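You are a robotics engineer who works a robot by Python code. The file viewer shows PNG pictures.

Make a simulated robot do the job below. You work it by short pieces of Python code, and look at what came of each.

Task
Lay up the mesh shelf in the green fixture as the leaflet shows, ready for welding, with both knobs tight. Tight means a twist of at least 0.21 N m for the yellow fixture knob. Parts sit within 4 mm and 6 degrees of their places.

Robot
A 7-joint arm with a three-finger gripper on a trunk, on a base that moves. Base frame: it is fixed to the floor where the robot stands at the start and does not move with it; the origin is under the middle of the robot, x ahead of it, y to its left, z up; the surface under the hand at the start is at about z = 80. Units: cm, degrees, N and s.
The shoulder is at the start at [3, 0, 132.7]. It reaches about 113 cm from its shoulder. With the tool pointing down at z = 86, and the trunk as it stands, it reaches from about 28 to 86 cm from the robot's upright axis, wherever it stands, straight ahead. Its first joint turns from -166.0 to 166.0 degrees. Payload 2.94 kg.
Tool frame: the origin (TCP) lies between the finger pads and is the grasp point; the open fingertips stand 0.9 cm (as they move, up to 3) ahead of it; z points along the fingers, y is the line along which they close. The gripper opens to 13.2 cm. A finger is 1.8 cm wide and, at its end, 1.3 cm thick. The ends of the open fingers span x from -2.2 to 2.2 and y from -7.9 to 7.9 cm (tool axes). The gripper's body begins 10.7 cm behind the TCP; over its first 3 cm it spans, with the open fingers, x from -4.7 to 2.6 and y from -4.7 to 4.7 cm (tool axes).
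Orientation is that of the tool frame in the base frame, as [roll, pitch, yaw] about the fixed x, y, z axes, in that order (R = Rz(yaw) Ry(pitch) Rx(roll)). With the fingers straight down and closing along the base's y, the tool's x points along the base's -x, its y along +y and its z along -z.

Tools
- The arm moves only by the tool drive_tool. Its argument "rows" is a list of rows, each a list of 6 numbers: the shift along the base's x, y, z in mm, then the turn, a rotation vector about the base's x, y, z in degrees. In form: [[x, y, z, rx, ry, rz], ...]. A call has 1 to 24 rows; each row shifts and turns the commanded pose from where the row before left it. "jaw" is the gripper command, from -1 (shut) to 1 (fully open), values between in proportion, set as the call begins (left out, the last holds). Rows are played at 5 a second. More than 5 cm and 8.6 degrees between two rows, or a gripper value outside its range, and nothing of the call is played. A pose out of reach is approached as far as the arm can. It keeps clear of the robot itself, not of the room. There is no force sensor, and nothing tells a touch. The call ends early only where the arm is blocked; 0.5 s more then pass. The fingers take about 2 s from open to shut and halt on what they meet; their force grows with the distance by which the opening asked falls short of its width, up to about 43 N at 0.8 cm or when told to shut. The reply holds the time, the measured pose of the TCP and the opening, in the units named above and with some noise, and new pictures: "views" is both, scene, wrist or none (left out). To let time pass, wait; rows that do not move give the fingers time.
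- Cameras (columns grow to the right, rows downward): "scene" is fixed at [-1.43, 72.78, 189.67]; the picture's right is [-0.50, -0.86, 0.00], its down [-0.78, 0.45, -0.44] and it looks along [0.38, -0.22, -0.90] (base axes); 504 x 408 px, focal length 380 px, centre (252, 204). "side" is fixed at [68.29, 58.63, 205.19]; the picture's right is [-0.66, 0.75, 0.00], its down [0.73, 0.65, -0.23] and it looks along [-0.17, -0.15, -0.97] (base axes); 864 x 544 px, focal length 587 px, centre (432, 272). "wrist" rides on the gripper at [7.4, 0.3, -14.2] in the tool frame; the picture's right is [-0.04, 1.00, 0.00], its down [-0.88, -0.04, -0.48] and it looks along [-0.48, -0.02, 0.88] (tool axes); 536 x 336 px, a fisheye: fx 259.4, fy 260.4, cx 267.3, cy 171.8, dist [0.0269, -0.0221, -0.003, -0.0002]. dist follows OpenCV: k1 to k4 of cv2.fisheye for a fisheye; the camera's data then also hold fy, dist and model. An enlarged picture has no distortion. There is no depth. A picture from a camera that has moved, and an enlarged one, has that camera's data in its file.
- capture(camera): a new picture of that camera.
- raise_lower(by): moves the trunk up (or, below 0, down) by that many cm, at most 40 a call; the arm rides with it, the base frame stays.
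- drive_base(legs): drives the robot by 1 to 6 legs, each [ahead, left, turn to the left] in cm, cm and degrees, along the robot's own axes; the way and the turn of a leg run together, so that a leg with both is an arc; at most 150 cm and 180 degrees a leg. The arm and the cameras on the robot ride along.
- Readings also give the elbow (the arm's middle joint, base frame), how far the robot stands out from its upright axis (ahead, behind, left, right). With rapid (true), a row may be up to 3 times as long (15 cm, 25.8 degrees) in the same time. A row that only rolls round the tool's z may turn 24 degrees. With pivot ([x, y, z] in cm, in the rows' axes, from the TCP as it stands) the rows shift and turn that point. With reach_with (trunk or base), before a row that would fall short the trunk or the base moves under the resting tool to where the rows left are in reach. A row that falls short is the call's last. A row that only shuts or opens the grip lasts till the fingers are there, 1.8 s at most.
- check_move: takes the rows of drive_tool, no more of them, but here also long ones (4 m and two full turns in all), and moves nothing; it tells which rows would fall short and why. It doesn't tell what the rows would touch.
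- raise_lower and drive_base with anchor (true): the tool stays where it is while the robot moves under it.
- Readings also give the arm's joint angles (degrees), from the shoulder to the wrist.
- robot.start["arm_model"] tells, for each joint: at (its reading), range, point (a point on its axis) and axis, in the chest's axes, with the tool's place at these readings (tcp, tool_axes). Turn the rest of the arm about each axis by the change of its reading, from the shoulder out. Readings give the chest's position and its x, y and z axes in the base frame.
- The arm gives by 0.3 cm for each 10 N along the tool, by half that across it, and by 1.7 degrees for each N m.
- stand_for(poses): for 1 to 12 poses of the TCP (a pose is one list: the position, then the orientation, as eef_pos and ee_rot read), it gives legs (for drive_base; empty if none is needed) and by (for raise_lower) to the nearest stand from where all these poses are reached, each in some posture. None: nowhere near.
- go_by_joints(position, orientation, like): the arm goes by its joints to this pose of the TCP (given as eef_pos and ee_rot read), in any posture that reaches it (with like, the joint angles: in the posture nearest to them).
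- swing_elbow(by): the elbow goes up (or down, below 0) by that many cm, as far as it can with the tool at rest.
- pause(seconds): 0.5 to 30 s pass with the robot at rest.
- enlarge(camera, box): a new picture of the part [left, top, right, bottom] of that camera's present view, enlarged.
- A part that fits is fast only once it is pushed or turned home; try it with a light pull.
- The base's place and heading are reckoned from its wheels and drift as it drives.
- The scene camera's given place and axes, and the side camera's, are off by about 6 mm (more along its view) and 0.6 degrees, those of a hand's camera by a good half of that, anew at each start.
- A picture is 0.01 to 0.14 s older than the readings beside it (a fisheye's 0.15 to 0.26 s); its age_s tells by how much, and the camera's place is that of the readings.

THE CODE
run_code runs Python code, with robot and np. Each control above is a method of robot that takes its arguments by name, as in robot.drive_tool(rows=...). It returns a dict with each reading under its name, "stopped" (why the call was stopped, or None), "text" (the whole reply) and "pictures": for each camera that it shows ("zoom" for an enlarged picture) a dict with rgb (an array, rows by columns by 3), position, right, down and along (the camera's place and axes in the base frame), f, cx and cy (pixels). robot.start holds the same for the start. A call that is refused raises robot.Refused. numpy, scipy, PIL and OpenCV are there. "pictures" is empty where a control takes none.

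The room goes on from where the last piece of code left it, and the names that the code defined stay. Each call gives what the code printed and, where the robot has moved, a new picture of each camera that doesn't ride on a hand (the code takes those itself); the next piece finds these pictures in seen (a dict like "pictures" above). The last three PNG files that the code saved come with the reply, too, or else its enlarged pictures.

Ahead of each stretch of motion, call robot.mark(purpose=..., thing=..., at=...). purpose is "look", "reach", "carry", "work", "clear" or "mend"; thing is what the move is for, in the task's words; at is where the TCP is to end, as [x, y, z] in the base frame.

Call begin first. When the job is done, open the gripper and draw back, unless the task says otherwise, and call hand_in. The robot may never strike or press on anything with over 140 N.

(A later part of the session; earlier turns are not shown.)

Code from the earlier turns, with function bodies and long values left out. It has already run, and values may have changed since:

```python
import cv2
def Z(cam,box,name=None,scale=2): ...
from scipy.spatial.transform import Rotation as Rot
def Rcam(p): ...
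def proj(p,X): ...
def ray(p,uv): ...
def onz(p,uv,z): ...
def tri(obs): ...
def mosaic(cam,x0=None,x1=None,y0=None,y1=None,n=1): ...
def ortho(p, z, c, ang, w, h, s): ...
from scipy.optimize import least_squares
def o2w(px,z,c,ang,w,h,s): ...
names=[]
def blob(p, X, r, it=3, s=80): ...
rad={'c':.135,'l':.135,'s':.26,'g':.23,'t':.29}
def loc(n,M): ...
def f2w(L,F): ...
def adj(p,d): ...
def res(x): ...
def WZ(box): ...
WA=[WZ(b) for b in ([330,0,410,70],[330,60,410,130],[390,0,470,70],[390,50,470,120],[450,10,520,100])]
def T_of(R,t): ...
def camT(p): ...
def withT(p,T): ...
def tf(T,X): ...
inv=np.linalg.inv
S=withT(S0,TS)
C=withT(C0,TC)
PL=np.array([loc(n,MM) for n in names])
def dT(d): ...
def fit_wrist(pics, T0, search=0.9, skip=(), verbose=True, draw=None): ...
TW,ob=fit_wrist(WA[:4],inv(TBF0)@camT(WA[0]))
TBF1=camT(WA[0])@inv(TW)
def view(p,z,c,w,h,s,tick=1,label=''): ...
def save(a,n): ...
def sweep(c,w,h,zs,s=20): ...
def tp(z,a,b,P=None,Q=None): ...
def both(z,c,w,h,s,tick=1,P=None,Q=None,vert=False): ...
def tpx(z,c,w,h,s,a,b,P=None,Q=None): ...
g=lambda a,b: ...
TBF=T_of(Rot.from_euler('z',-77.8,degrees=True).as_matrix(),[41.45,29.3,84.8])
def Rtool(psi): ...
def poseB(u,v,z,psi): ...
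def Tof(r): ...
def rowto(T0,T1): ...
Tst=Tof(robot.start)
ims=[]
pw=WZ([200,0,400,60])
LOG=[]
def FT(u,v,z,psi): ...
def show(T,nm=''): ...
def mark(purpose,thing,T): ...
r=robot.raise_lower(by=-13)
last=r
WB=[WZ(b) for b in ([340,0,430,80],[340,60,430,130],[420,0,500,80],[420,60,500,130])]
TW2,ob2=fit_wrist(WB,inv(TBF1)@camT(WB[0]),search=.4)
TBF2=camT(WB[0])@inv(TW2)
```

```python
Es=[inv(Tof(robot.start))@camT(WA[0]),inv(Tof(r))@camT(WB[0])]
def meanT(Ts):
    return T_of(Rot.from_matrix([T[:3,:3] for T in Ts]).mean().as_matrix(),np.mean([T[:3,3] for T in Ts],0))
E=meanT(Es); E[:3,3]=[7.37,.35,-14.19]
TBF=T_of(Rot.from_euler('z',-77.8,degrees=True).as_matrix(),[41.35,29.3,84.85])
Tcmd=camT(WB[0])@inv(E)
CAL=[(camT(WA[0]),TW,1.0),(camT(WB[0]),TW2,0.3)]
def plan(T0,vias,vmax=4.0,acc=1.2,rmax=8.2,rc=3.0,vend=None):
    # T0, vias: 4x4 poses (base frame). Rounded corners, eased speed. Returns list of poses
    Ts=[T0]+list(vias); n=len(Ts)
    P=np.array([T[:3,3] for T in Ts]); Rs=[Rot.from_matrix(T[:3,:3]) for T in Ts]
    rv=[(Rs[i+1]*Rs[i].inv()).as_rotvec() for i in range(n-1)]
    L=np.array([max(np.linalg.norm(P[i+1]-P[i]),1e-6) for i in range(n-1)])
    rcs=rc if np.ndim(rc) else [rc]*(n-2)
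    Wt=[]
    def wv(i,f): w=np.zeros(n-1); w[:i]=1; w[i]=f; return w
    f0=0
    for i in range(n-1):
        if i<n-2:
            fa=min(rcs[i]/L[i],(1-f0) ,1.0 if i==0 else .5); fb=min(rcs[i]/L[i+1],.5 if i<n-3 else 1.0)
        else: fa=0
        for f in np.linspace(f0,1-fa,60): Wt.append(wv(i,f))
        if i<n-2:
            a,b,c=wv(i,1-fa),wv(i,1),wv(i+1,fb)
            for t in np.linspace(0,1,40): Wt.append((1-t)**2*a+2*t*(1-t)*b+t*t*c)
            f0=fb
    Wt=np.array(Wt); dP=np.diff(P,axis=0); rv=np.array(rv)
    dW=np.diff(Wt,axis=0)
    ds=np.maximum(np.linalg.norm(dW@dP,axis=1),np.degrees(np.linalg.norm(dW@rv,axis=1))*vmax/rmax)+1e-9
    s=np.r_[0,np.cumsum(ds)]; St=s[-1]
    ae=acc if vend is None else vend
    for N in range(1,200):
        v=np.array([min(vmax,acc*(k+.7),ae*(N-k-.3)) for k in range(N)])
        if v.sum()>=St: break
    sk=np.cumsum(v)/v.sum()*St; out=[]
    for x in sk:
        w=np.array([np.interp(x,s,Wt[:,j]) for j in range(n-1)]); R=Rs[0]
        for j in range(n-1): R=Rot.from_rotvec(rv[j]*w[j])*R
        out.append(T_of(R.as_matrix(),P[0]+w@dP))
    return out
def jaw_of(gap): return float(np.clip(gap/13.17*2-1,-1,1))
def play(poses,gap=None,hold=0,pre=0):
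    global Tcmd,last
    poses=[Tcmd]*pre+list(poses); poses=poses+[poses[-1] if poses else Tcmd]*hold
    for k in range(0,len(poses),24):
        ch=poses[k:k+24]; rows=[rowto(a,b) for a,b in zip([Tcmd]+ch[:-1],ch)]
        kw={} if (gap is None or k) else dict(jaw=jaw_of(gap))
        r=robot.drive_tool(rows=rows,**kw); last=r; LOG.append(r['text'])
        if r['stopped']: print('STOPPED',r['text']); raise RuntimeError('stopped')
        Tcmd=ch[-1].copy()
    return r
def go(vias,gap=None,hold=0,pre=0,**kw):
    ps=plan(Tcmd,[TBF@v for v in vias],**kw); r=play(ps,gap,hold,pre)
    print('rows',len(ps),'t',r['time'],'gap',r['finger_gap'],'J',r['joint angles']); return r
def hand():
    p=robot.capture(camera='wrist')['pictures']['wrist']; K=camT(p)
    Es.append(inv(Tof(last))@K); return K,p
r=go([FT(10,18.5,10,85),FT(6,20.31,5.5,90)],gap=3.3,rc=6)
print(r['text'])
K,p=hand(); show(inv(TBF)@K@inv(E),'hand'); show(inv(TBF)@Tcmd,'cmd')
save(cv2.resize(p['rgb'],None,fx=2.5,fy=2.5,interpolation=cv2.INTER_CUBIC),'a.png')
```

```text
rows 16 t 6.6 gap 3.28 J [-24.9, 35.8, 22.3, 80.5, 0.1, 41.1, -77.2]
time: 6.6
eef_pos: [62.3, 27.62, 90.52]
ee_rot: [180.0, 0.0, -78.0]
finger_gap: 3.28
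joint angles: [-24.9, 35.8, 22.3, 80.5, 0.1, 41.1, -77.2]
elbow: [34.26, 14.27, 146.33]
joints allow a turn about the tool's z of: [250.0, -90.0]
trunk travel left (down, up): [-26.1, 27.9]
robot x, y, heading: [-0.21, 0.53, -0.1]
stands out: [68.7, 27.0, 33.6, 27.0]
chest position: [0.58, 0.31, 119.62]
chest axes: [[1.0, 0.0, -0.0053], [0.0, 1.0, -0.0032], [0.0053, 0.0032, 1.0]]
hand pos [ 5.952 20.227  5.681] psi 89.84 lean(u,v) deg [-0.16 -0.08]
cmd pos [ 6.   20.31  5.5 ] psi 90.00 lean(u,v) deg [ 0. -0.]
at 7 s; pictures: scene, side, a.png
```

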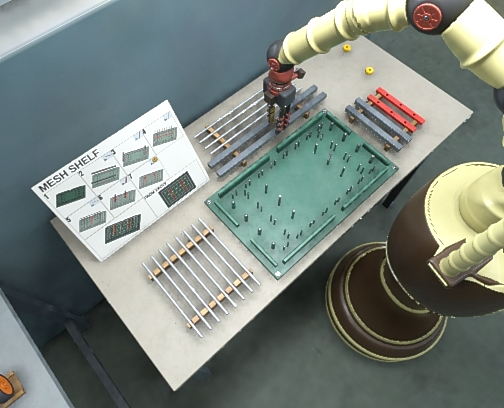

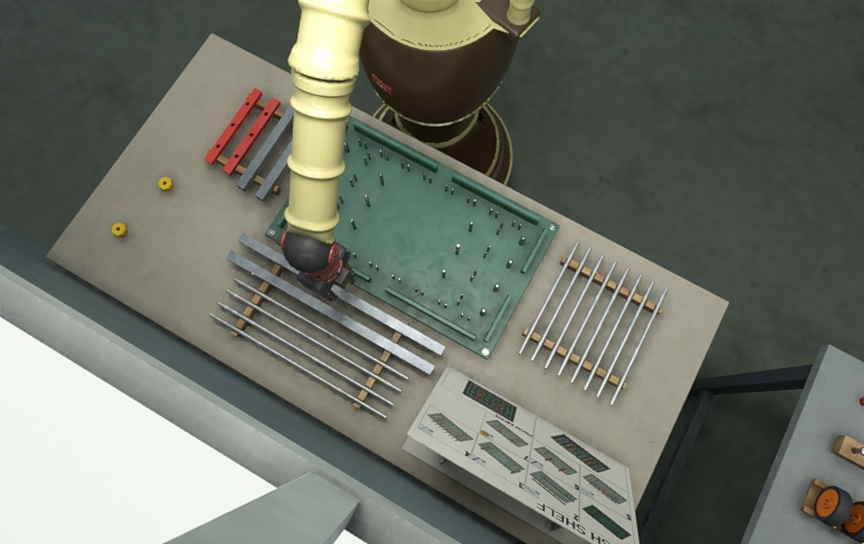

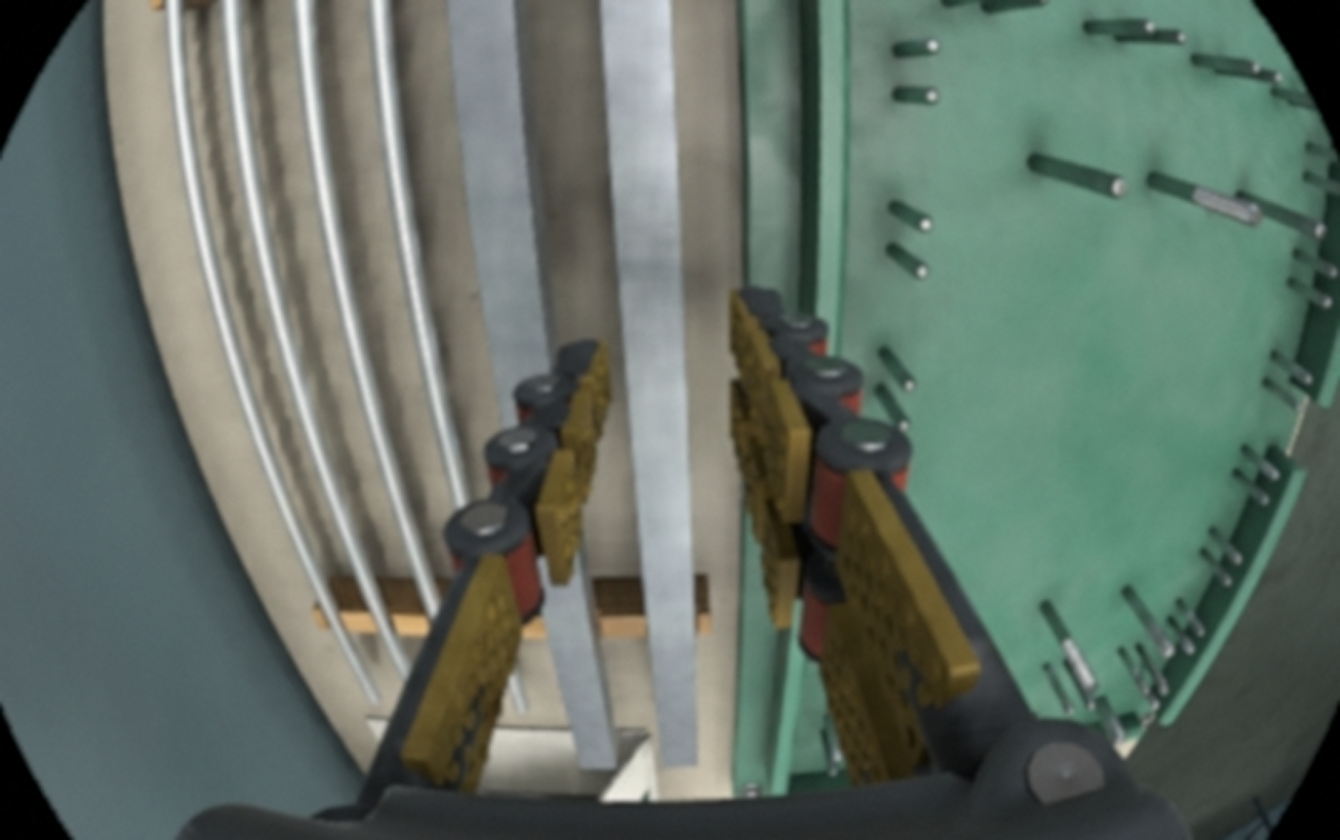

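```python
def FZ(cam,c,half):
    # enlarged picture of a fixed camera around fixture-frame point c; half = half width in cm
    P=S if cam=='side' else C; base=robot.start['pictures'][cam]
    q=withT(base,camT(P)); uv=proj(q,np.array(c,float)); d=np.linalg.norm(q['position']-c)
    H,W=base['rgb'].shape[:2]; hw=max(half*q['f']/d,12); hh=hw*H/W
    x0=int(round(np.clip(uv[0]-hw,0,W-2*hw))); y0=int(round(np.clip(uv[1]-hh,0,H-2*hh)))
    p=dict(Z(cam,[x0,y0,x0+int(round(2*hw)),y0+int(round(2*hh))])); p['cx']-=.5; p['cy']-=.5
    return withT(p,camT(P))
WC=[WZ(b) for b in ([340,0,410,70],[335,60,420,170],[410,0,490,100],[420,220,490,300],[470,60,536,180])]
Xk=inv(CAL[0][0])@TBF@CAL[0][1]
TW3,ob3=fit_wrist(WC,inv(TBF)@K@Xk,search=.6)
TBF3=K@inv(TW3); print(TBF3, Rot.from_matrix(TBF3[:3,:3]).as_euler('xyz',degrees=True))
CAL.append((K,TW3,1.0))
s1=FZ('side',[6,20.3,4],7); c1=FZ('scene',[6,20.3,5],7)
save(cv2.resize(s1['rgb'],None,fx=1.5,fy=1.5,interpolation=cv2.INTER_CUBIC),'a.png'); save(cv2.resize(c1['rgb'],None,fx=2.5,fy=2.5,interpolation=cv2.INTER_CUBIC),'b.png')
w1=WZ([205,105,335,200]); save(cv2.resize(w1['rgb'],None,fx=2,fy=2,interpolation=cv2.INTER_CUBIC),'c.png')
```

```text
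pins 28 inl 25 med err 0.0092
[[ 0.211  0.977 -0.01  41.811]
 [-0.977  0.212  0.01  28.862]
 [ 0.012  0.008  1.    85.156]
 [ 0.     0.     0.     1.   ]] [  0.463  -0.659 -77.791]
at 7 s; pictures: a.png, b.png, c.png
```

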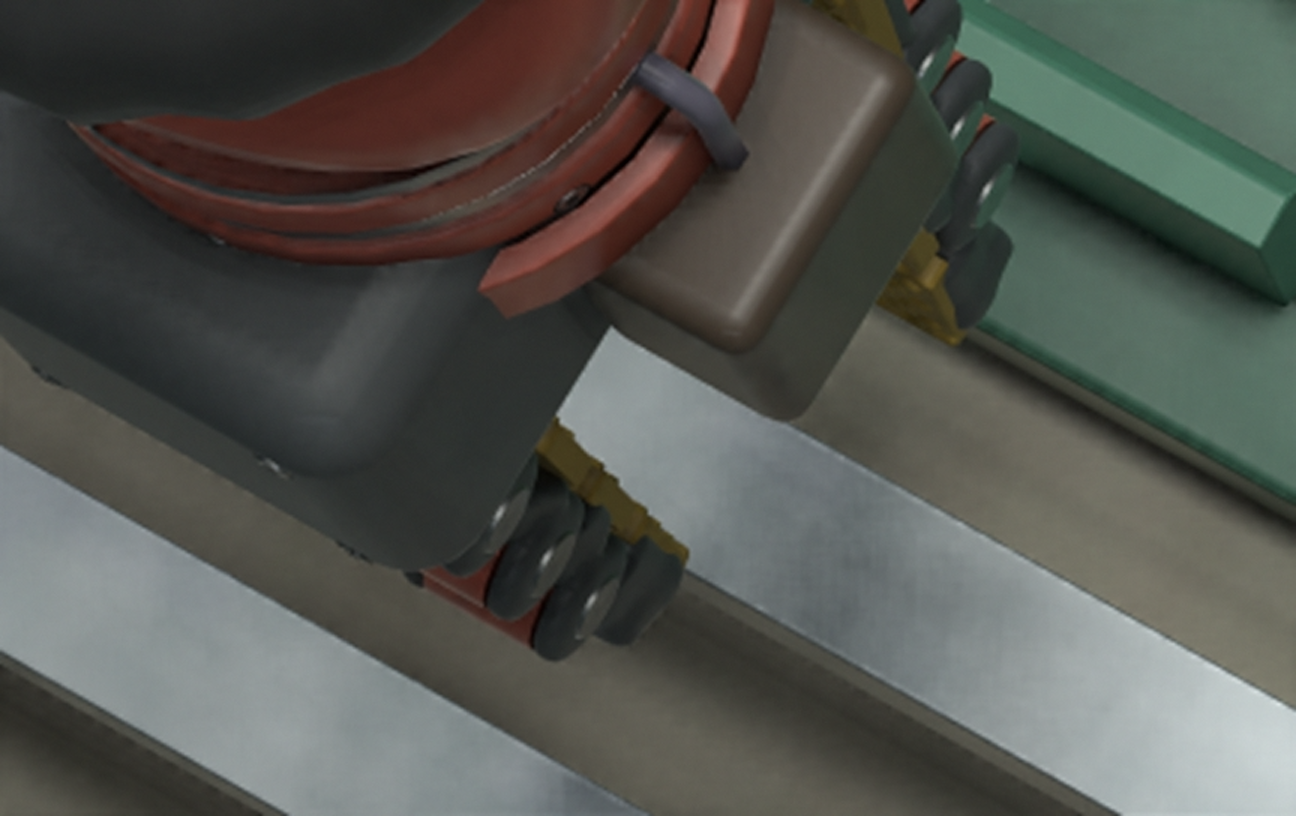

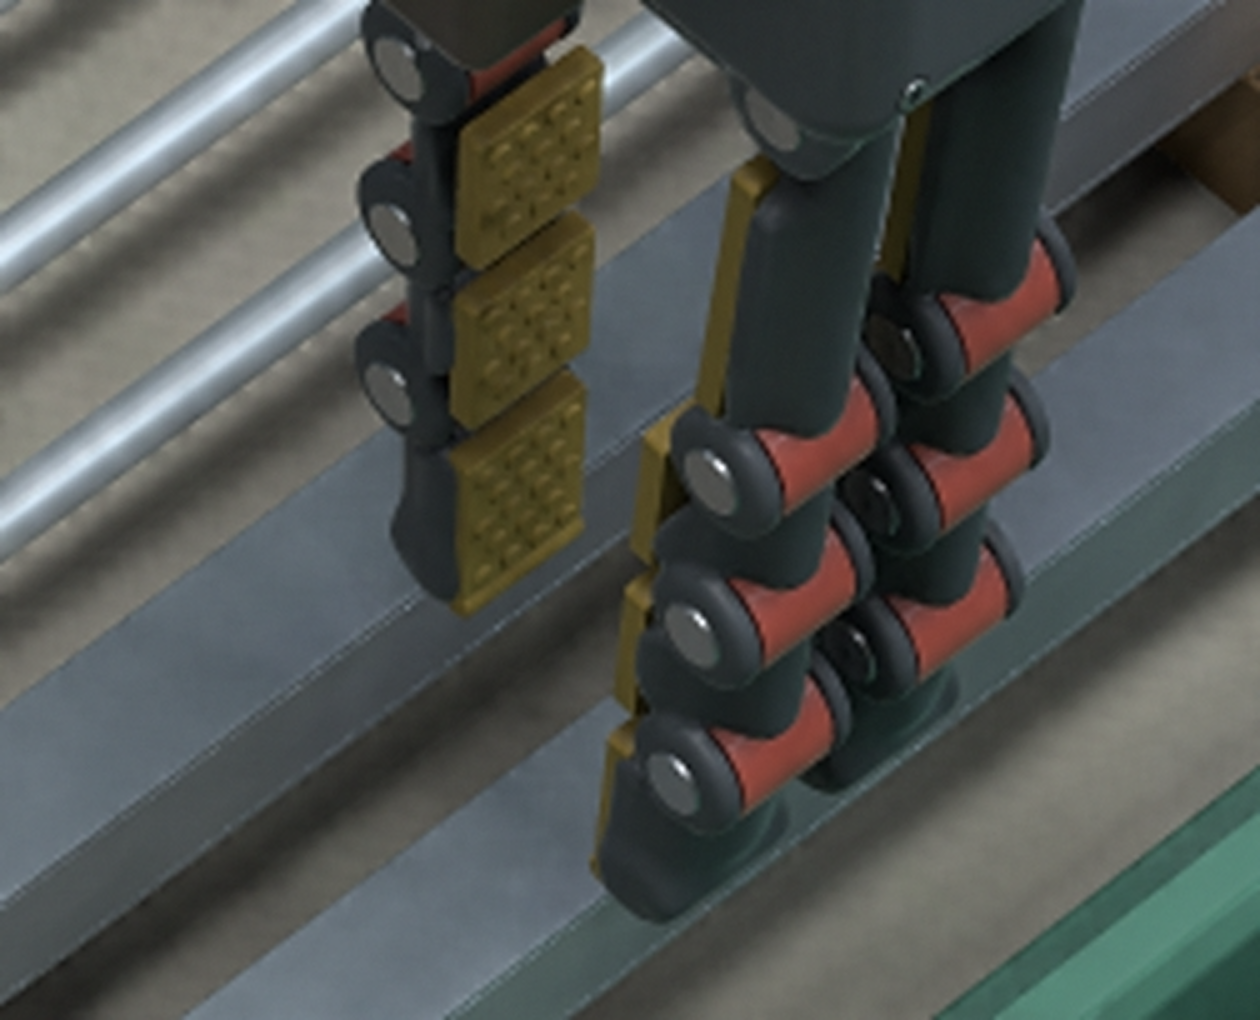

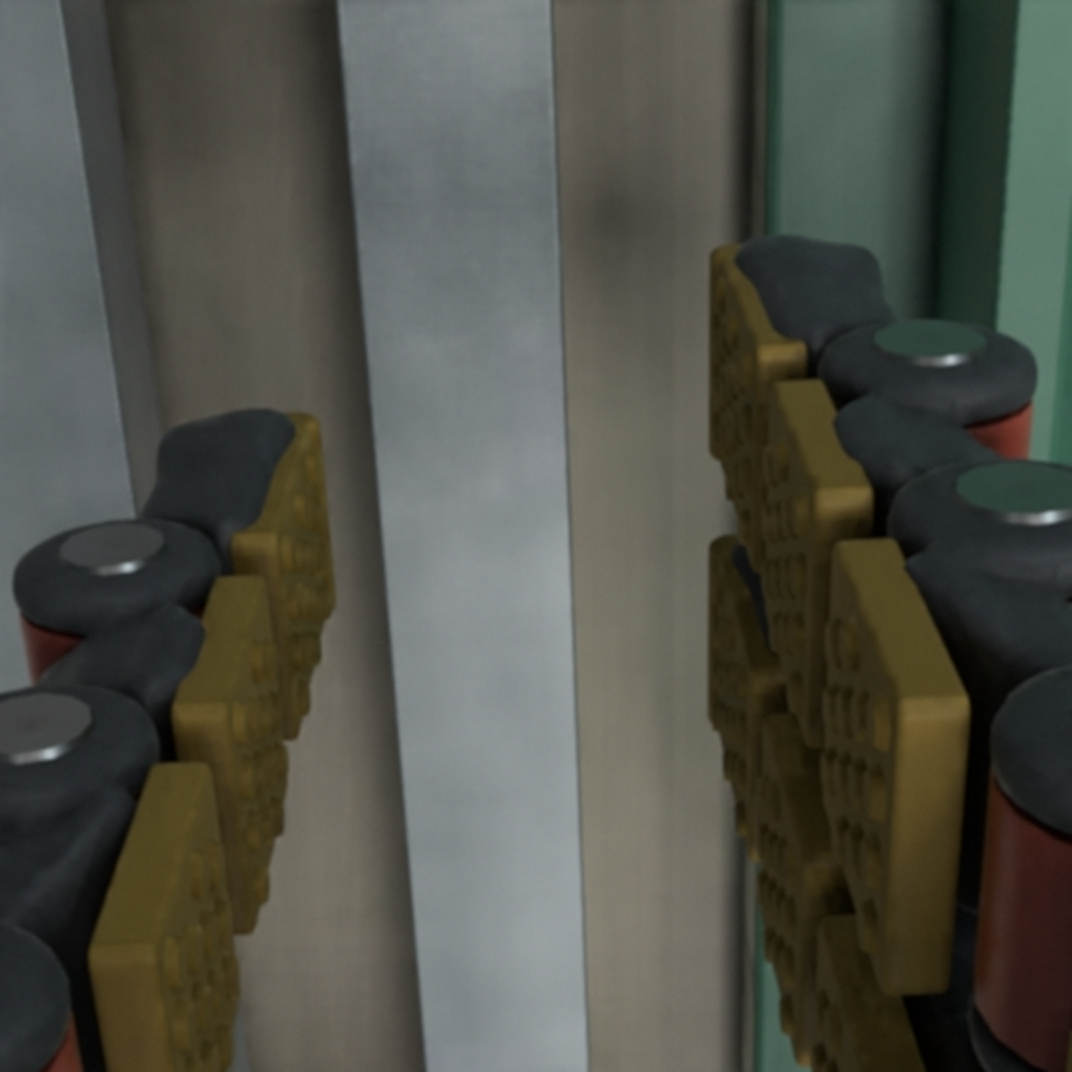

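```python
Xc=np.eye(4)
def calib(verbose=True,level=True):
    global TBF,Xc
    def unpack(x): return T_of(Rot.from_euler('xyz',[x[10],x[11],x[3]],degrees=True).as_matrix(),x[:3]),dT(x[4:10])
    def rs(x):
        B,X=unpack(x); out=[]
        for K,TW,w in CAL:
            A=inv(B)@K@X
            # compare at the grasp point and in rotation
            g=inv(E)[:3,3]
            out+=[(tf(A,g)-tf(TW,g))/0.03*w,np.degrees(Rot.from_matrix(A[:3,:3]@TW[:3,:3].T).as_rotvec())/0.08*w]
        return np.concatenate(out+[x[4:7]/.35,x[7:10]/.4,x[10:12]/(.01 if level else .3)])
    s=least_squares(rs,np.r_[41.5,29.2,84.9,-77.8,np.zeros(8)],loss='soft_l1'); TBF,Xc=unpack(s.x)
    if verbose:
        print(s.x)
        print((s.fun[:-8].reshape(-1,6)*[.03,.03,.03,.08,.08,.08]/np.array([c[2] for c in CAL])[:,None])[-8:])
calib()
def q(uv,k): return (np.array(uv,float)+.5)/k-.5
w1F=withT(w1,TW3)
H=inv(TBF)@K@inv(E); show(H,'hand')
for nm,obs in dict(a=[(s1,q((688,556),1.5)),(c1,q((463,612),2.5)),(w1F,q((333,612),2))],b=[(c1,q((583,530),2.5)),(w1F,q((316,418),2))],
   c=[(s1,q((958,342),1.5)),(c1,q((592,868),2.5)),(w1F,q((710,718),2))],
   k1=[(s1,q((596,603),1.5)),(c1,q((388,387),2.5))],k2=[(s1,q((992,193),1.5)),(c1,q((671,783),2.5))],
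   k3=[(s1,q((546,563),1.5)),(c1,q((392,232),2.5))],k4=[(s1,q((958,127),1.5)),(c1,q((690,635),2.5))]).items():
    X,e=tri(obs); print(nm,X,np.round(e,3),'tool',tf(inv(H),X))
```

```text
[ 41.862  29.307  85.203 -77.906  -0.22    0.169   0.086  -0.562   0.214   0.21    0.003   0.002]
[[-0.007 -0.004 -0.042  0.138  0.066 -0.041]
 [ 0.076  0.055 -0.073 -0.121 -0.001  0.065]
 [ 0.001 -0.     0.254  0.197 -0.086  0.035]]
hand pos [ 5.814 19.736  5.327] psi 89.95 lean(u,v) deg [-0.16 -0.08]
a [ 4.981 21.473  3.085] [0.014 0.006 0.012] tool [-0.828 -1.739  2.241]
b [ 6.78  21.46   3.003] [0.016 0.016] tool [ 0.971 -1.728  2.319]
c [ 3.693 18.073  3.   ] [0.067 0.019 0.084] tool [-2.113  1.662  2.335]
k1 [ 4.83  22.65   6.028] [0.034 0.034] tool [-0.988 -2.912 -0.703]
k2 [ 3.52  16.823  5.938] [0.035 0.035] tool [-2.293  2.916 -0.601]
k3 [ 4.889 22.761  8.473] [0.051 0.051] tool [-0.937 -3.02  -3.148]
k4 [ 3.563 16.762  8.527] [0.067 0.067] tool [-2.257  2.981 -3.19 ]
at 7 s; pictures: none, as the robot has not moved
```

```python
Htrue=TW3@inv(Xc)@inv(E)
Gt=T_of(np.eye(3),tf(inv(Htrue),[5.88,19.77,3.0])); print('tip frame in tool',Gt[:3,3])
CG=inv(TW3)@Htrue@Gt      # tip frame in the true wrist camera frame
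TBFc=TBF.copy()
def cmdG(): return inv(TBFc)@Tcmd@Gt
class Corr:
    def __init__(s,t=(0,0,0),r=(0,0,0)): s.t=np.array(t,float); s.r=np.array(r,float)
    def __call__(s,T): return T_of(Rot.from_rotvec(np.radians(s.r)).as_matrix()@T[:3,:3],T[:3,3]+s.t)
    def __repr__(s): return 'Corr(%s,%s)'%(s.t.round(3),s.r.round(2))
MAP=[]
def corr_from(Gtrue,store=True):
    c=cmdG(); k=Corr(c[:3,3]-Gtrue[:3,3],np.degrees(Rot.from_matrix(c[:3,:3]@Gtrue[:3,:3].T).as_rotvec()))
    if store: MAP.append((Gtrue.copy(),k))
    return k
def goG(vias,gap=None,hold=0,pre=0,**kw):
    ps=plan(Tcmd,[TBFc@v@inv(Gt) for v in vias],**kw); r=play(ps,gap,hold,pre)
    print('rows',len(ps),'t',r['time'],'gap',r['finger_gap'],'J',r['joint angles']); return r
def markG(purpose,thing,T):
    robot.mark(purpose=purpose,thing=thing,at=[float(x) for x in (TBFc@T@inv(Gt))[:3,3].round(1)])
def grip(gap):
    global last
    r=robot.drive_tool(rows=[[0,0,0,0,0,0]],jaw=jaw_of(gap)); last=r; LOG.append(r['text']); print('grip t',r['time'],'gap',r['finger_gap'],r['stopped']); return r
G=TW3@CG; show(G,'true'); show(cmdG(),'cmd'); k=corr_from(G); print(k)
Kref=(K,TW3)
markG('reach','long bar',k(FT(6.01,20.31,-0.88,90)))
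goG([k(FT(6.01,20.31,1.0,90)),k(FT(6.01,20.31,-0.88,90))],vmax=2,acc=.8,rc=1)
K,p=hand(); show(Kref[1]@inv(Kref[0]@Xc)@K@Xc@CG,'by readings')
c1=FZ('scene',[6,20.3,1],7); w1=WZ([205,105,335,200])
def up(p,k,n): save(cv2.resize(p['rgb'],None,fx=k,fy=k,interpolation=cv2.INTER_CUBIC),n)
up(c1,2.5,'a.png'); up(w1,2,'b.png')
```

```text
tip frame in tool [ 0.077 -0.044  2.072]
true pos [ 5.88 19.77  3.  ] psi 89.91 lean(u,v) deg [-0.25 -0.28]
cmd pos [ 5.938 19.863  3.074] psi 90.11 lean(u,v) deg [ 0. -0.]
Corr([0.058 0.093 0.074],[ 0.27 -0.25  0.2 ])
rows 5 t 7.9 gap 3.28 J [-24.9, 39.5, 23.3, 78.3, -0.6, 38.5, -76.6]
by readings pos [ 5.991 20.238 -0.869] psi 89.89 lean(u,v) deg [ 0.2  -0.25]
at 8 s; pictures: scene, side, a.png, b.png
```

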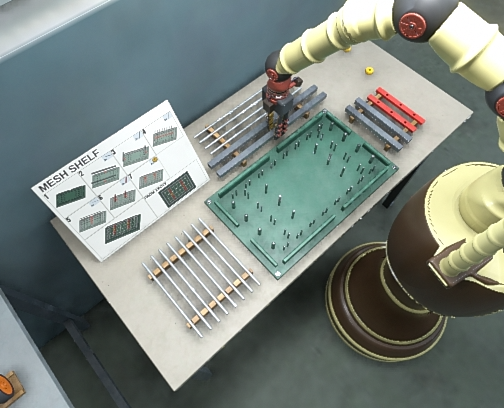

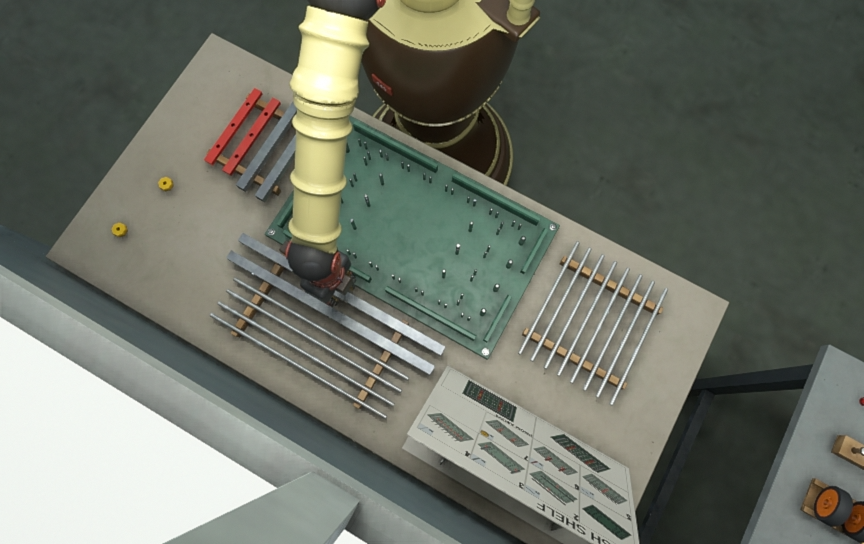

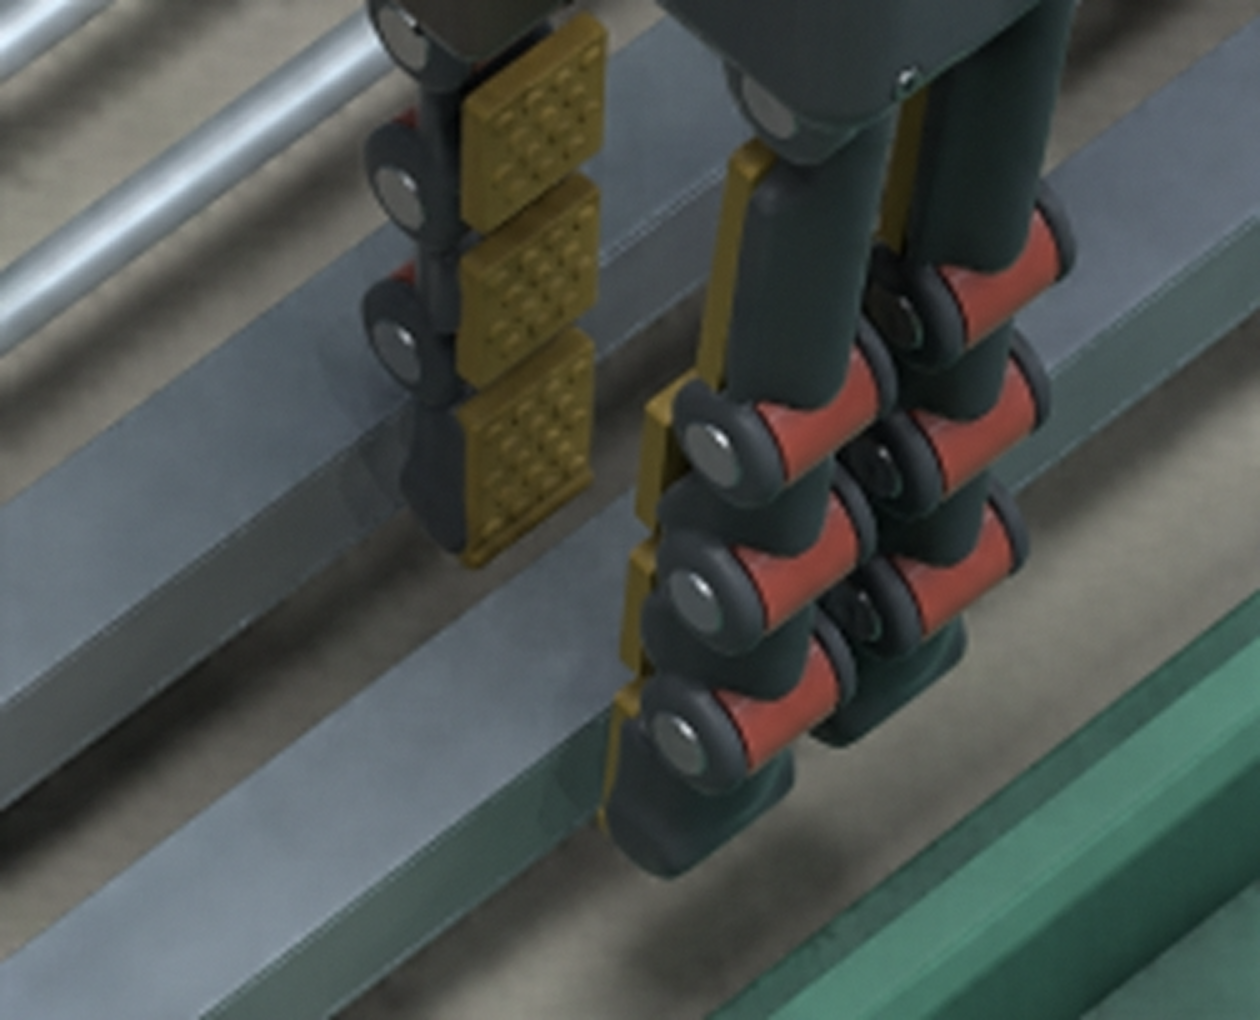

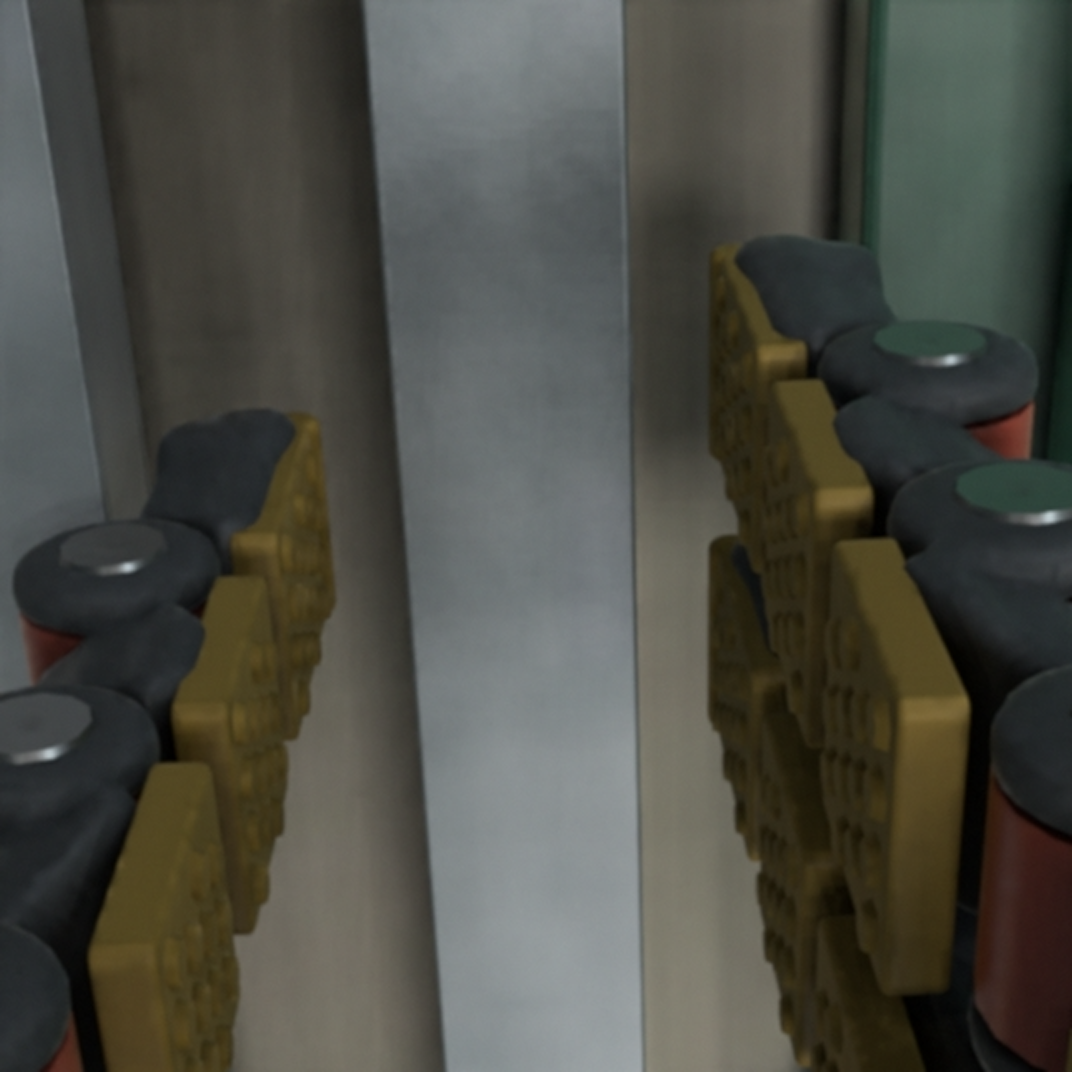

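```python
occ=np.zeros((336,536),np.uint8)
cv2.fillPoly(occ,[np.array([[215,130],[285,110],[320,110],[370,170],[420,285],[480,300],[490,336],[60,336],[70,315],[135,305],[175,200]])],1)
def measure(guess=None,nb=5,search=.3,store=True,add=True):
    global Kref,lastpics,lastobs
    K,p=hand()
    T0=Kref[1]@inv(Kref[0]@Xc)@K@Xc if guess is None else guess
    q_=withT(p,T0); uv=proj(q_,PL); d=PL-T0[:3,3]; el=-d[:,2]/np.linalg.norm(d,axis=1)
    ok=[i for i in range(len(PL)) if names[i][0]!='b' and el[i]>0.6 and 8<uv[i,0]<528 and 6<uv[i,1]<330 and not occ[int(uv[i,1]),int(uv[i,0])] and np.hypot(uv[i,0]-267,uv[i,1]-172)<262]
    pics=[]; rem=set(ok); B=100
    while rem and len(pics)<nb:
        best=(0,None,None)
        for x0 in range(0,537-B,4):
            for y0 in range(0,337-B,4):
                s=[i for i in rem if x0+5<uv[i,0]<x0+B-5 and y0+5<uv[i,1]<y0+B-5]
                sc_=sum(el[i]**3 for i in s)
                if sc_>best[0]: best=(sc_,s,(x0,y0))
        if best[1] is None: break
        u=uv[best[1]]; lo=np.maximum(u.min(0)-12,0); hi=np.minimum(u.max(0)+12,[536,336]); c=(lo+hi)/2; h=np.maximum((hi-lo)/2,28)
        lo=np.clip(c-h,0,None); hi=np.minimum(c+h,[536,336])
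        pics.append(WZ([int(lo[0]),int(lo[1]),int(hi[0]),int(hi[1])])); rem-=set(best[1])
    TW_,ob=fit_wrist(pics,T0,search=search); lastpics=pics; lastobs=ob
    G=TW_@CG; show(T0@CG,'readings'); show(G,'measured'); k=corr_from(G,store); print(k)
    Kref=(K,TW_)
    if add: CAL.append((K,TW_,1.0))
    return TW_,k
markG('work','long bar',cmdG())
grip(0)
TW,k_=measure()
c1=FZ('scene',[6,20.3,1],7); w1=WZ([205,105,335,200])
up(c1,2.5,'a.png'); up(w1,2,'b.png')
```

```text
grip t 9.1 gap 1.99 None
pins 11 inl 10 med err 0.0057
readings pos [ 6.013 20.285 -0.851] psi 89.99 lean(u,v) deg [ 0.37 -0.28]
measured pos [ 6.047 20.25  -0.786] psi 89.86 lean(u,v) deg [-0.06 -0.24]
Corr([ 0.021  0.153 -0.021],[ 0.51 -0.31  0.33])
at 9 s; pictures: scene, side, a.png, b.png
```

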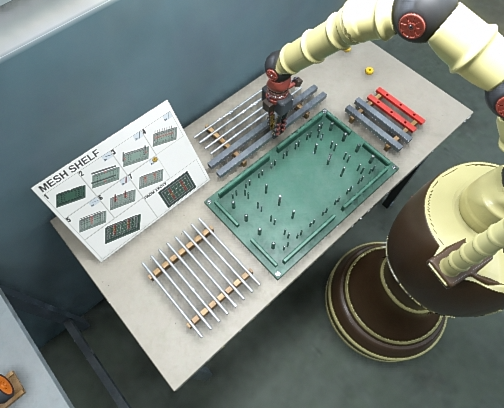

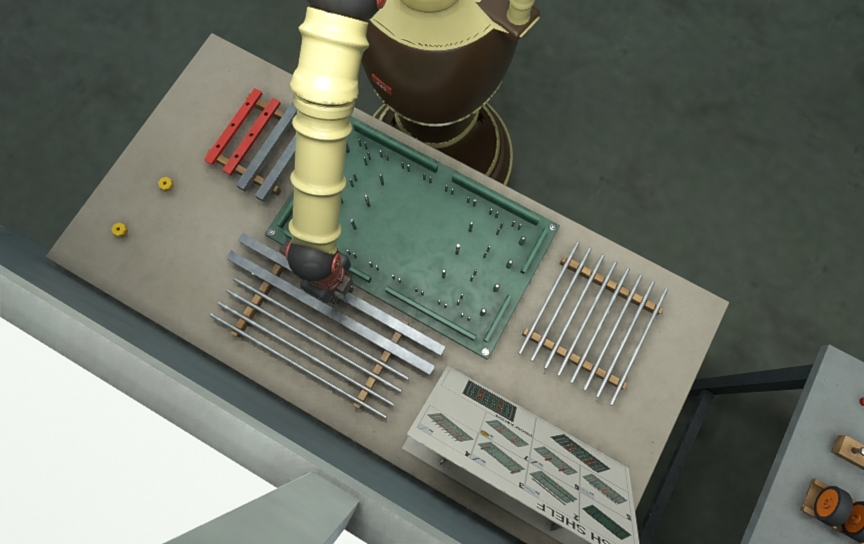

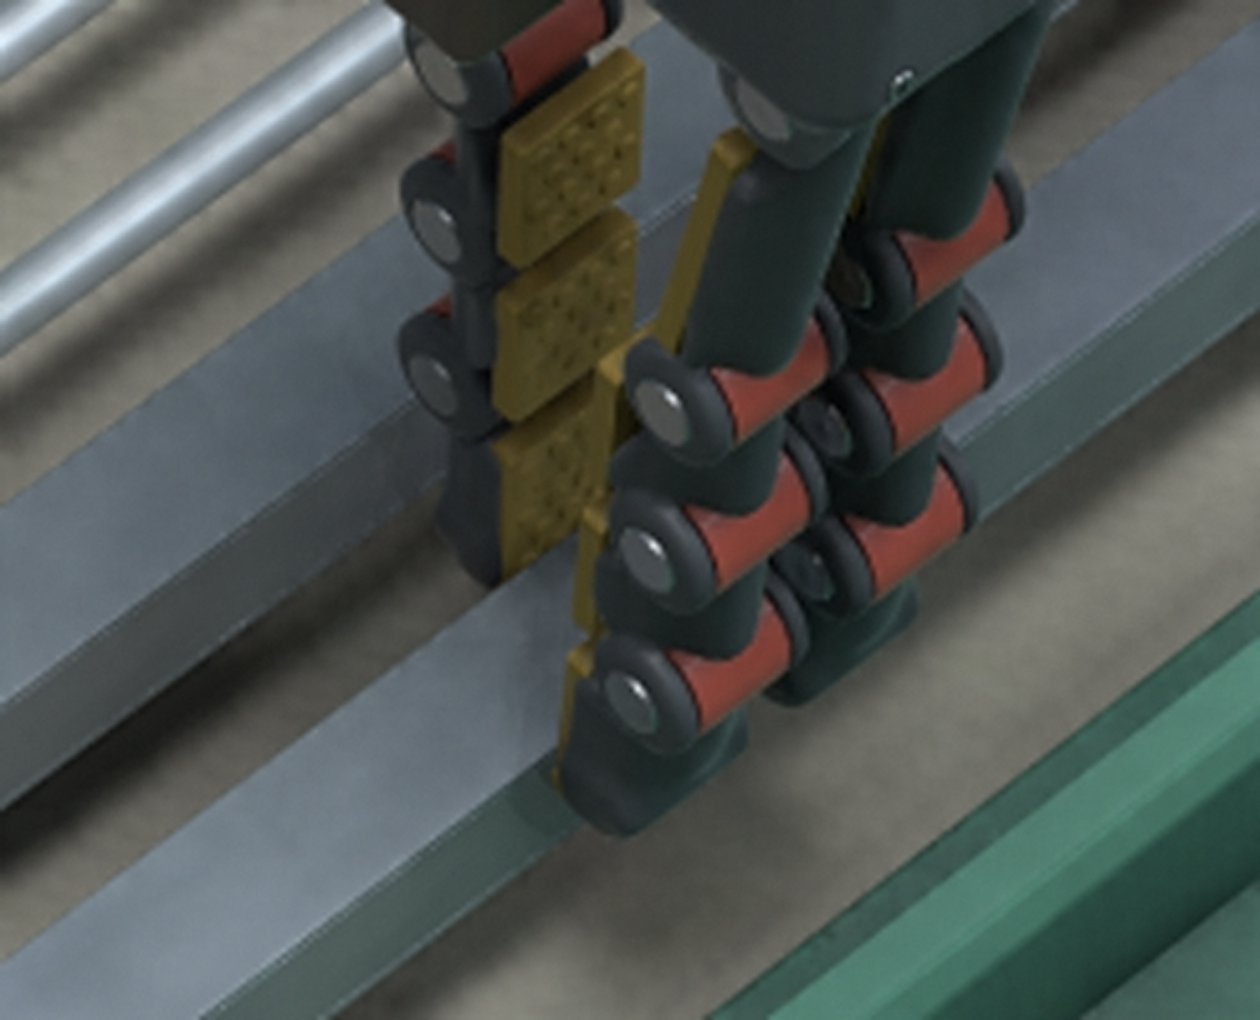

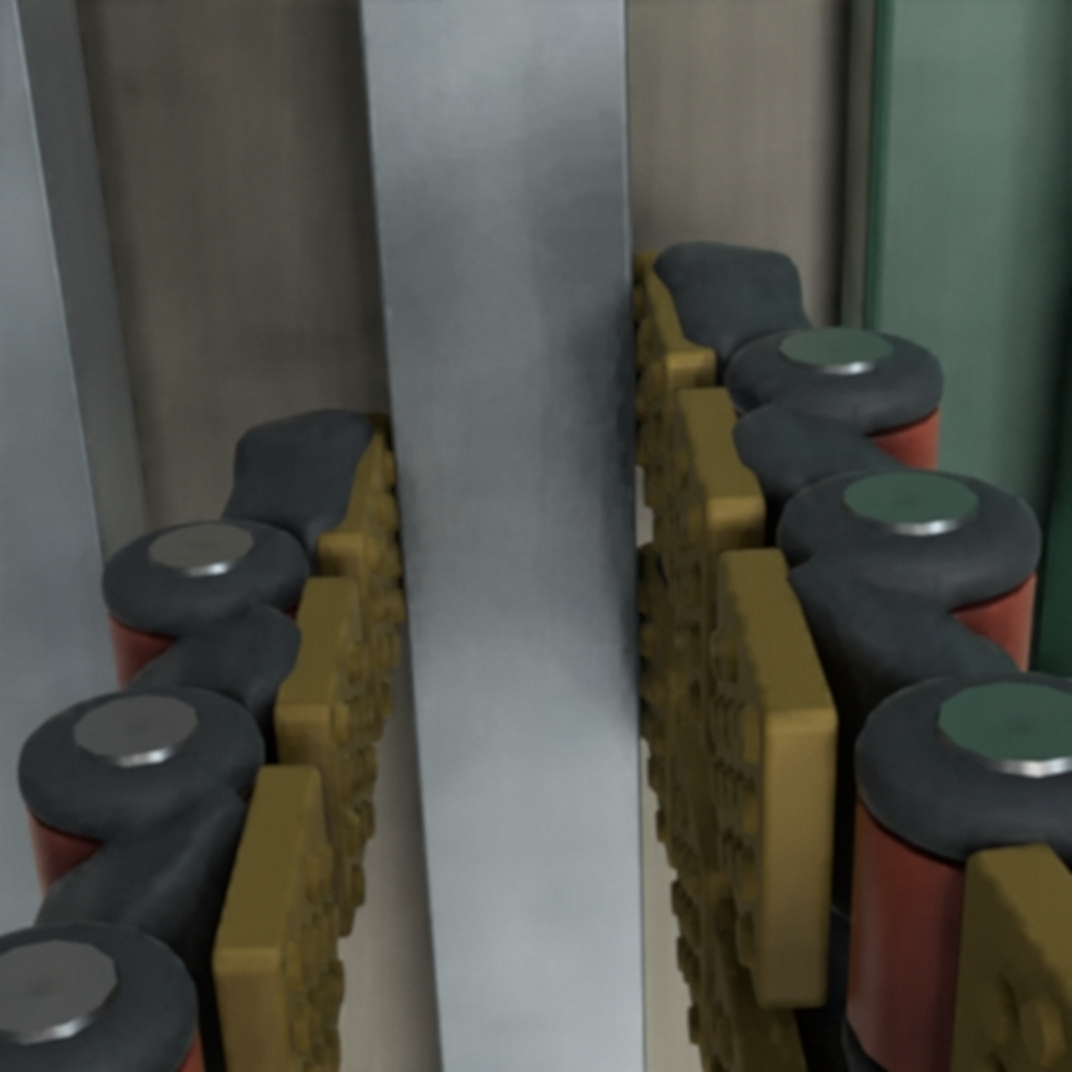

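```python
k=Corr([.04,.12,.03],[.35,-.28,.25])
markG('carry','long bar',k(FT(0.03,12.97,0.15,90)))
goG([k(FT(6.04,20.27,3.4,90)),k(FT(0.03,12.97,3.4,90)),k(FT(0.03,12.97,2.3,90))],vmax=2.2,acc=.6,rc=[2,1])
TW,k2=measure()
def ends(z,pts,half=3.5,s=100,w=5):
    rows=[];out=[]
    for c in pts:
        a=FZ('side',[c[0],c[1],z],half*1.5); b=FZ('scene',[c[0],c[1],z],half*1.3); out.append((a,b))
        rows.append(both(z,c,w,w,s,1,a,b))
    return np.vstack(rows),out
im,e1=ends(2.7,[(-24.5,13),(24.5,13)]); save(im,'a.png')
```

```text
rows 10 t 11.5 gap 1.99 J [-32.0, 30.2, 26.1, 87.7, -0.6, 35.6, -69.9]
pins 5 inl 5 med err 0.0031
readings pos [ 0.049 13.035  2.261] psi 89.96 lean(u,v) deg [-0.31 -0.1 ]
measured pos [ 0.068 13.029  2.889] psi 89.81 lean(u,v) deg [-1.92 -0.05]
Corr([ 0.002  0.061 -0.559],[ 0.41 -2.2   0.43])
at 12 s; pictures: scene, side, a.png
```

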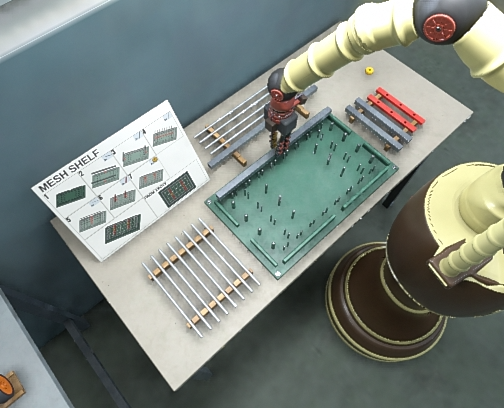

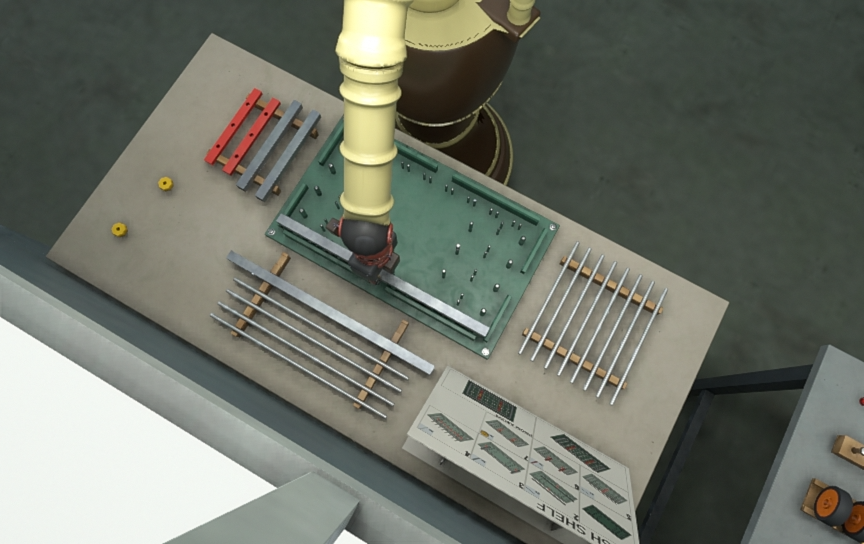

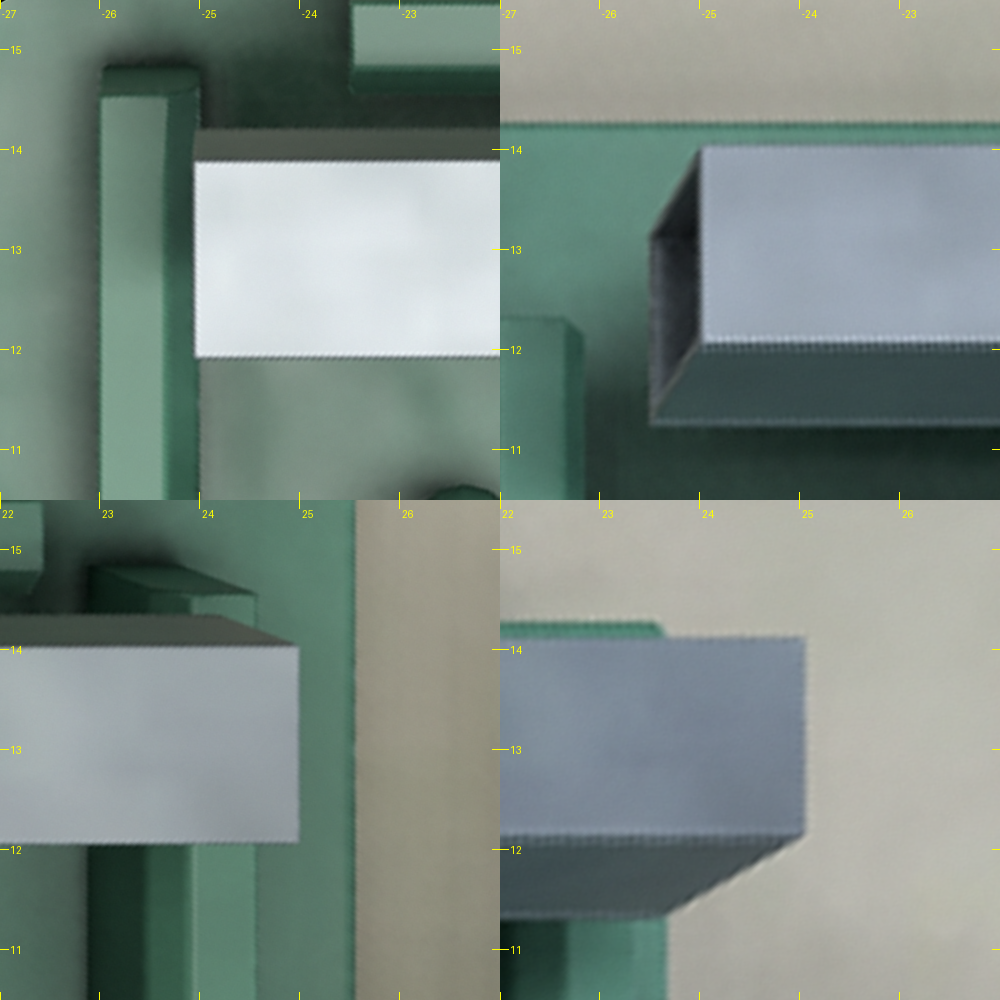

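```python
CAL.pop(); MAP.pop()
def fit_wrist(pics,T0,search=0.9,skip=(),verbose=True,sp=.25,sr=.2):
    ok=[i for i,n in enumerate(names) if n[0]!='b' and n not in skip]
    T=T0.copy()
    if search>0:
        gs=[cv2.GaussianBlur(p['rgb'][...,0].astype(np.float32),(0,0),3)-cv2.GaussianBlur(p['rgb'][...,0].astype(np.float32),(0,0),12) for p in pics]
        best=(-1e9,None)
        for dz in (-.2,0,.2):
         for dx in np.arange(-search,search+.01,.05):
          for dy in np.arange(-search,search+.01,.05):
            T1=T0.copy();T1[:3,3]+=[dx,dy,dz]; s=0
            for p,g in zip(pics,gs):
                uv=np.round(proj(withT(p,T1),PL[ok])).astype(int); h,w=g.shape
                m=(uv[:,0]>=0)&(uv[:,0]<w)&(uv[:,1]>=0)&(uv[:,1]<h); s+=np.clip(g[uv[m,1],uv[m,0]],-10,60).sum()
            if s>best[0]: best=(s,T1)
        T=best[1]
    g0=CG[:3,3]
    for it in range(3):
        obs=[]
        for p in pics:
            q=withT(p,T); h,w=p['rgb'].shape[:2]
            for i in ok:
                if (PL[i]-q['position'])@q['along']<2: continue
                uv=proj(q,PL[i])
                if not(12<uv[0]<w-12 and 12<uv[1]<h-12): continue
                d=PL[i]-q['position']
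                if -d[2]/np.linalg.norm(d)<0.55: continue
                u2,con=blob(q,PL[i],rad[names[i][0]])
                if con>25: obs.append((p,i,u2))
        def rs(d):
            T1=T@dT(d)
            pr=np.r_[(tf(T1,g0)-tf(T0,g0))/sp,np.degrees(Rot.from_matrix(T1[:3,:3]@T0[:3,:3].T).as_rotvec())/sr]
            return np.concatenate([(onz(withT(p,T1),u2,PL[i,2])-PL[i])[:2]/0.012 for p,i,u2 in obs]+[pr])
        def rho(z):
            out=np.array([np.log1p(z),1/(1+z),-1/(1+z)**2]); out[:,-6:]=np.array([z[-6:],np.ones(6),np.zeros(6)]); return out
        s=least_squares(rs,np.zeros(6),loss=rho); T=T@dT(s.x)
    e=np.linalg.norm(s.fun[:-6].reshape(-1,2),axis=1)*0.012
    if verbose: print('pins',len(obs),'inl',(e<.03).sum(),'med err',np.median(e).round(4) if len(e) else None)
    return T,[(p,i,u2) for (p,i,u2),ee in zip(obs,e) if ee<0.04]
Kref=(CAL[-1][0],CAL[-1][1])
TW,k2=measure()
g=lambda a,b,i,c:tpx(2.7,c,5,5,100,a,b,*e1[i])
print(g((195,161),(702,146),0,(-24.5,13)),g((195,357),(702,342),0,(-24.5,13)))
print(g((299,147),(805,137),1,(24.5,13)),g((299,343),(805,333),1,(24.5,13)))
```

```text
pins 5 inl 5 med err 0.0036
readings pos [ 0.049 13.035  2.261] psi 89.96 lean(u,v) deg [-0.31 -0.1 ]
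measured pos [-0.023 13.021  2.75 ] psi 89.93 lean(u,v) deg [-0.31 -0.11]
Corr([ 0.093  0.069 -0.42 ],[ 0.46 -0.59  0.32])
(array([-25.04 ,  13.923,   2.946]), 0.0) (array([-25.041,  11.968,   2.946]), 0.0)
(array([24.929, 14.05 ,  2.865]), 0.001) (array([24.929, 12.093,  2.866]), 0.001)
at 12 s; pictures: 181_zoom.png, 182_zoom.png
```

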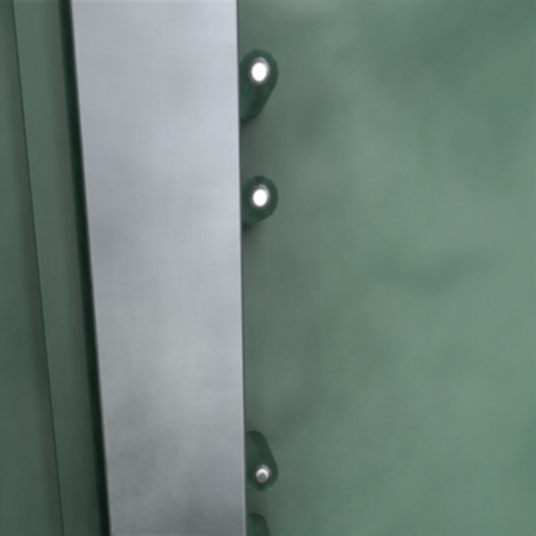

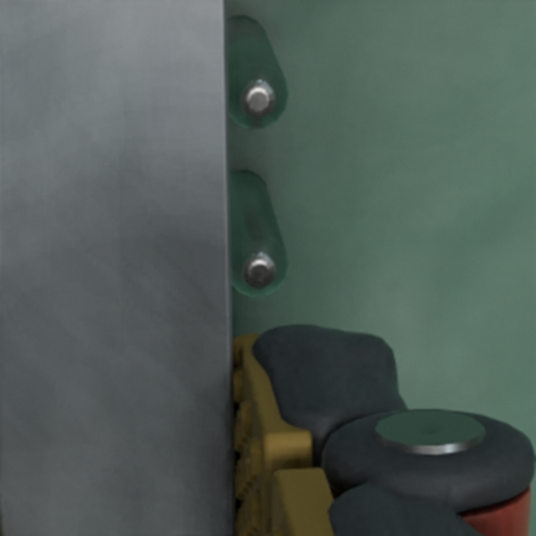

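```python
CAL.pop(); MAP.pop(); Kref=(CAL[-1][0],CAL[-1][1])
last=robot.pause(seconds=.5); print(last['time'],last['eef_pos'])
TW,k2=measure(add=False,store=False); Kref=(CAL[-1][0],CAL[-1][1])
im,e1=ends(2.7,[(-24.5,13),(24.5,13)]); save(im,'a.png')
c1=FZ('scene',[0,13,4],7); w1=WZ([205,105,335,200])
up(c1,2.5,'b.png'); up(w1,2,'c.png')
```

```text
12.0 [54.48, 32.08, 89.77]
pins 5 inl 5 med err 0.0066
readings pos [ 0.017 13.049  2.308] psi 89.96 lean(u,v) deg [-0.29 -0.08]
measured pos [ 0.036 13.002  2.607] psi 89.94 lean(u,v) deg [-0.29 -0.08]
Corr([ 0.034  0.088 -0.277],[ 0.43 -0.57  0.3 ])
at 12 s; pictures: scene, side, a.png, b.png, c.png
```

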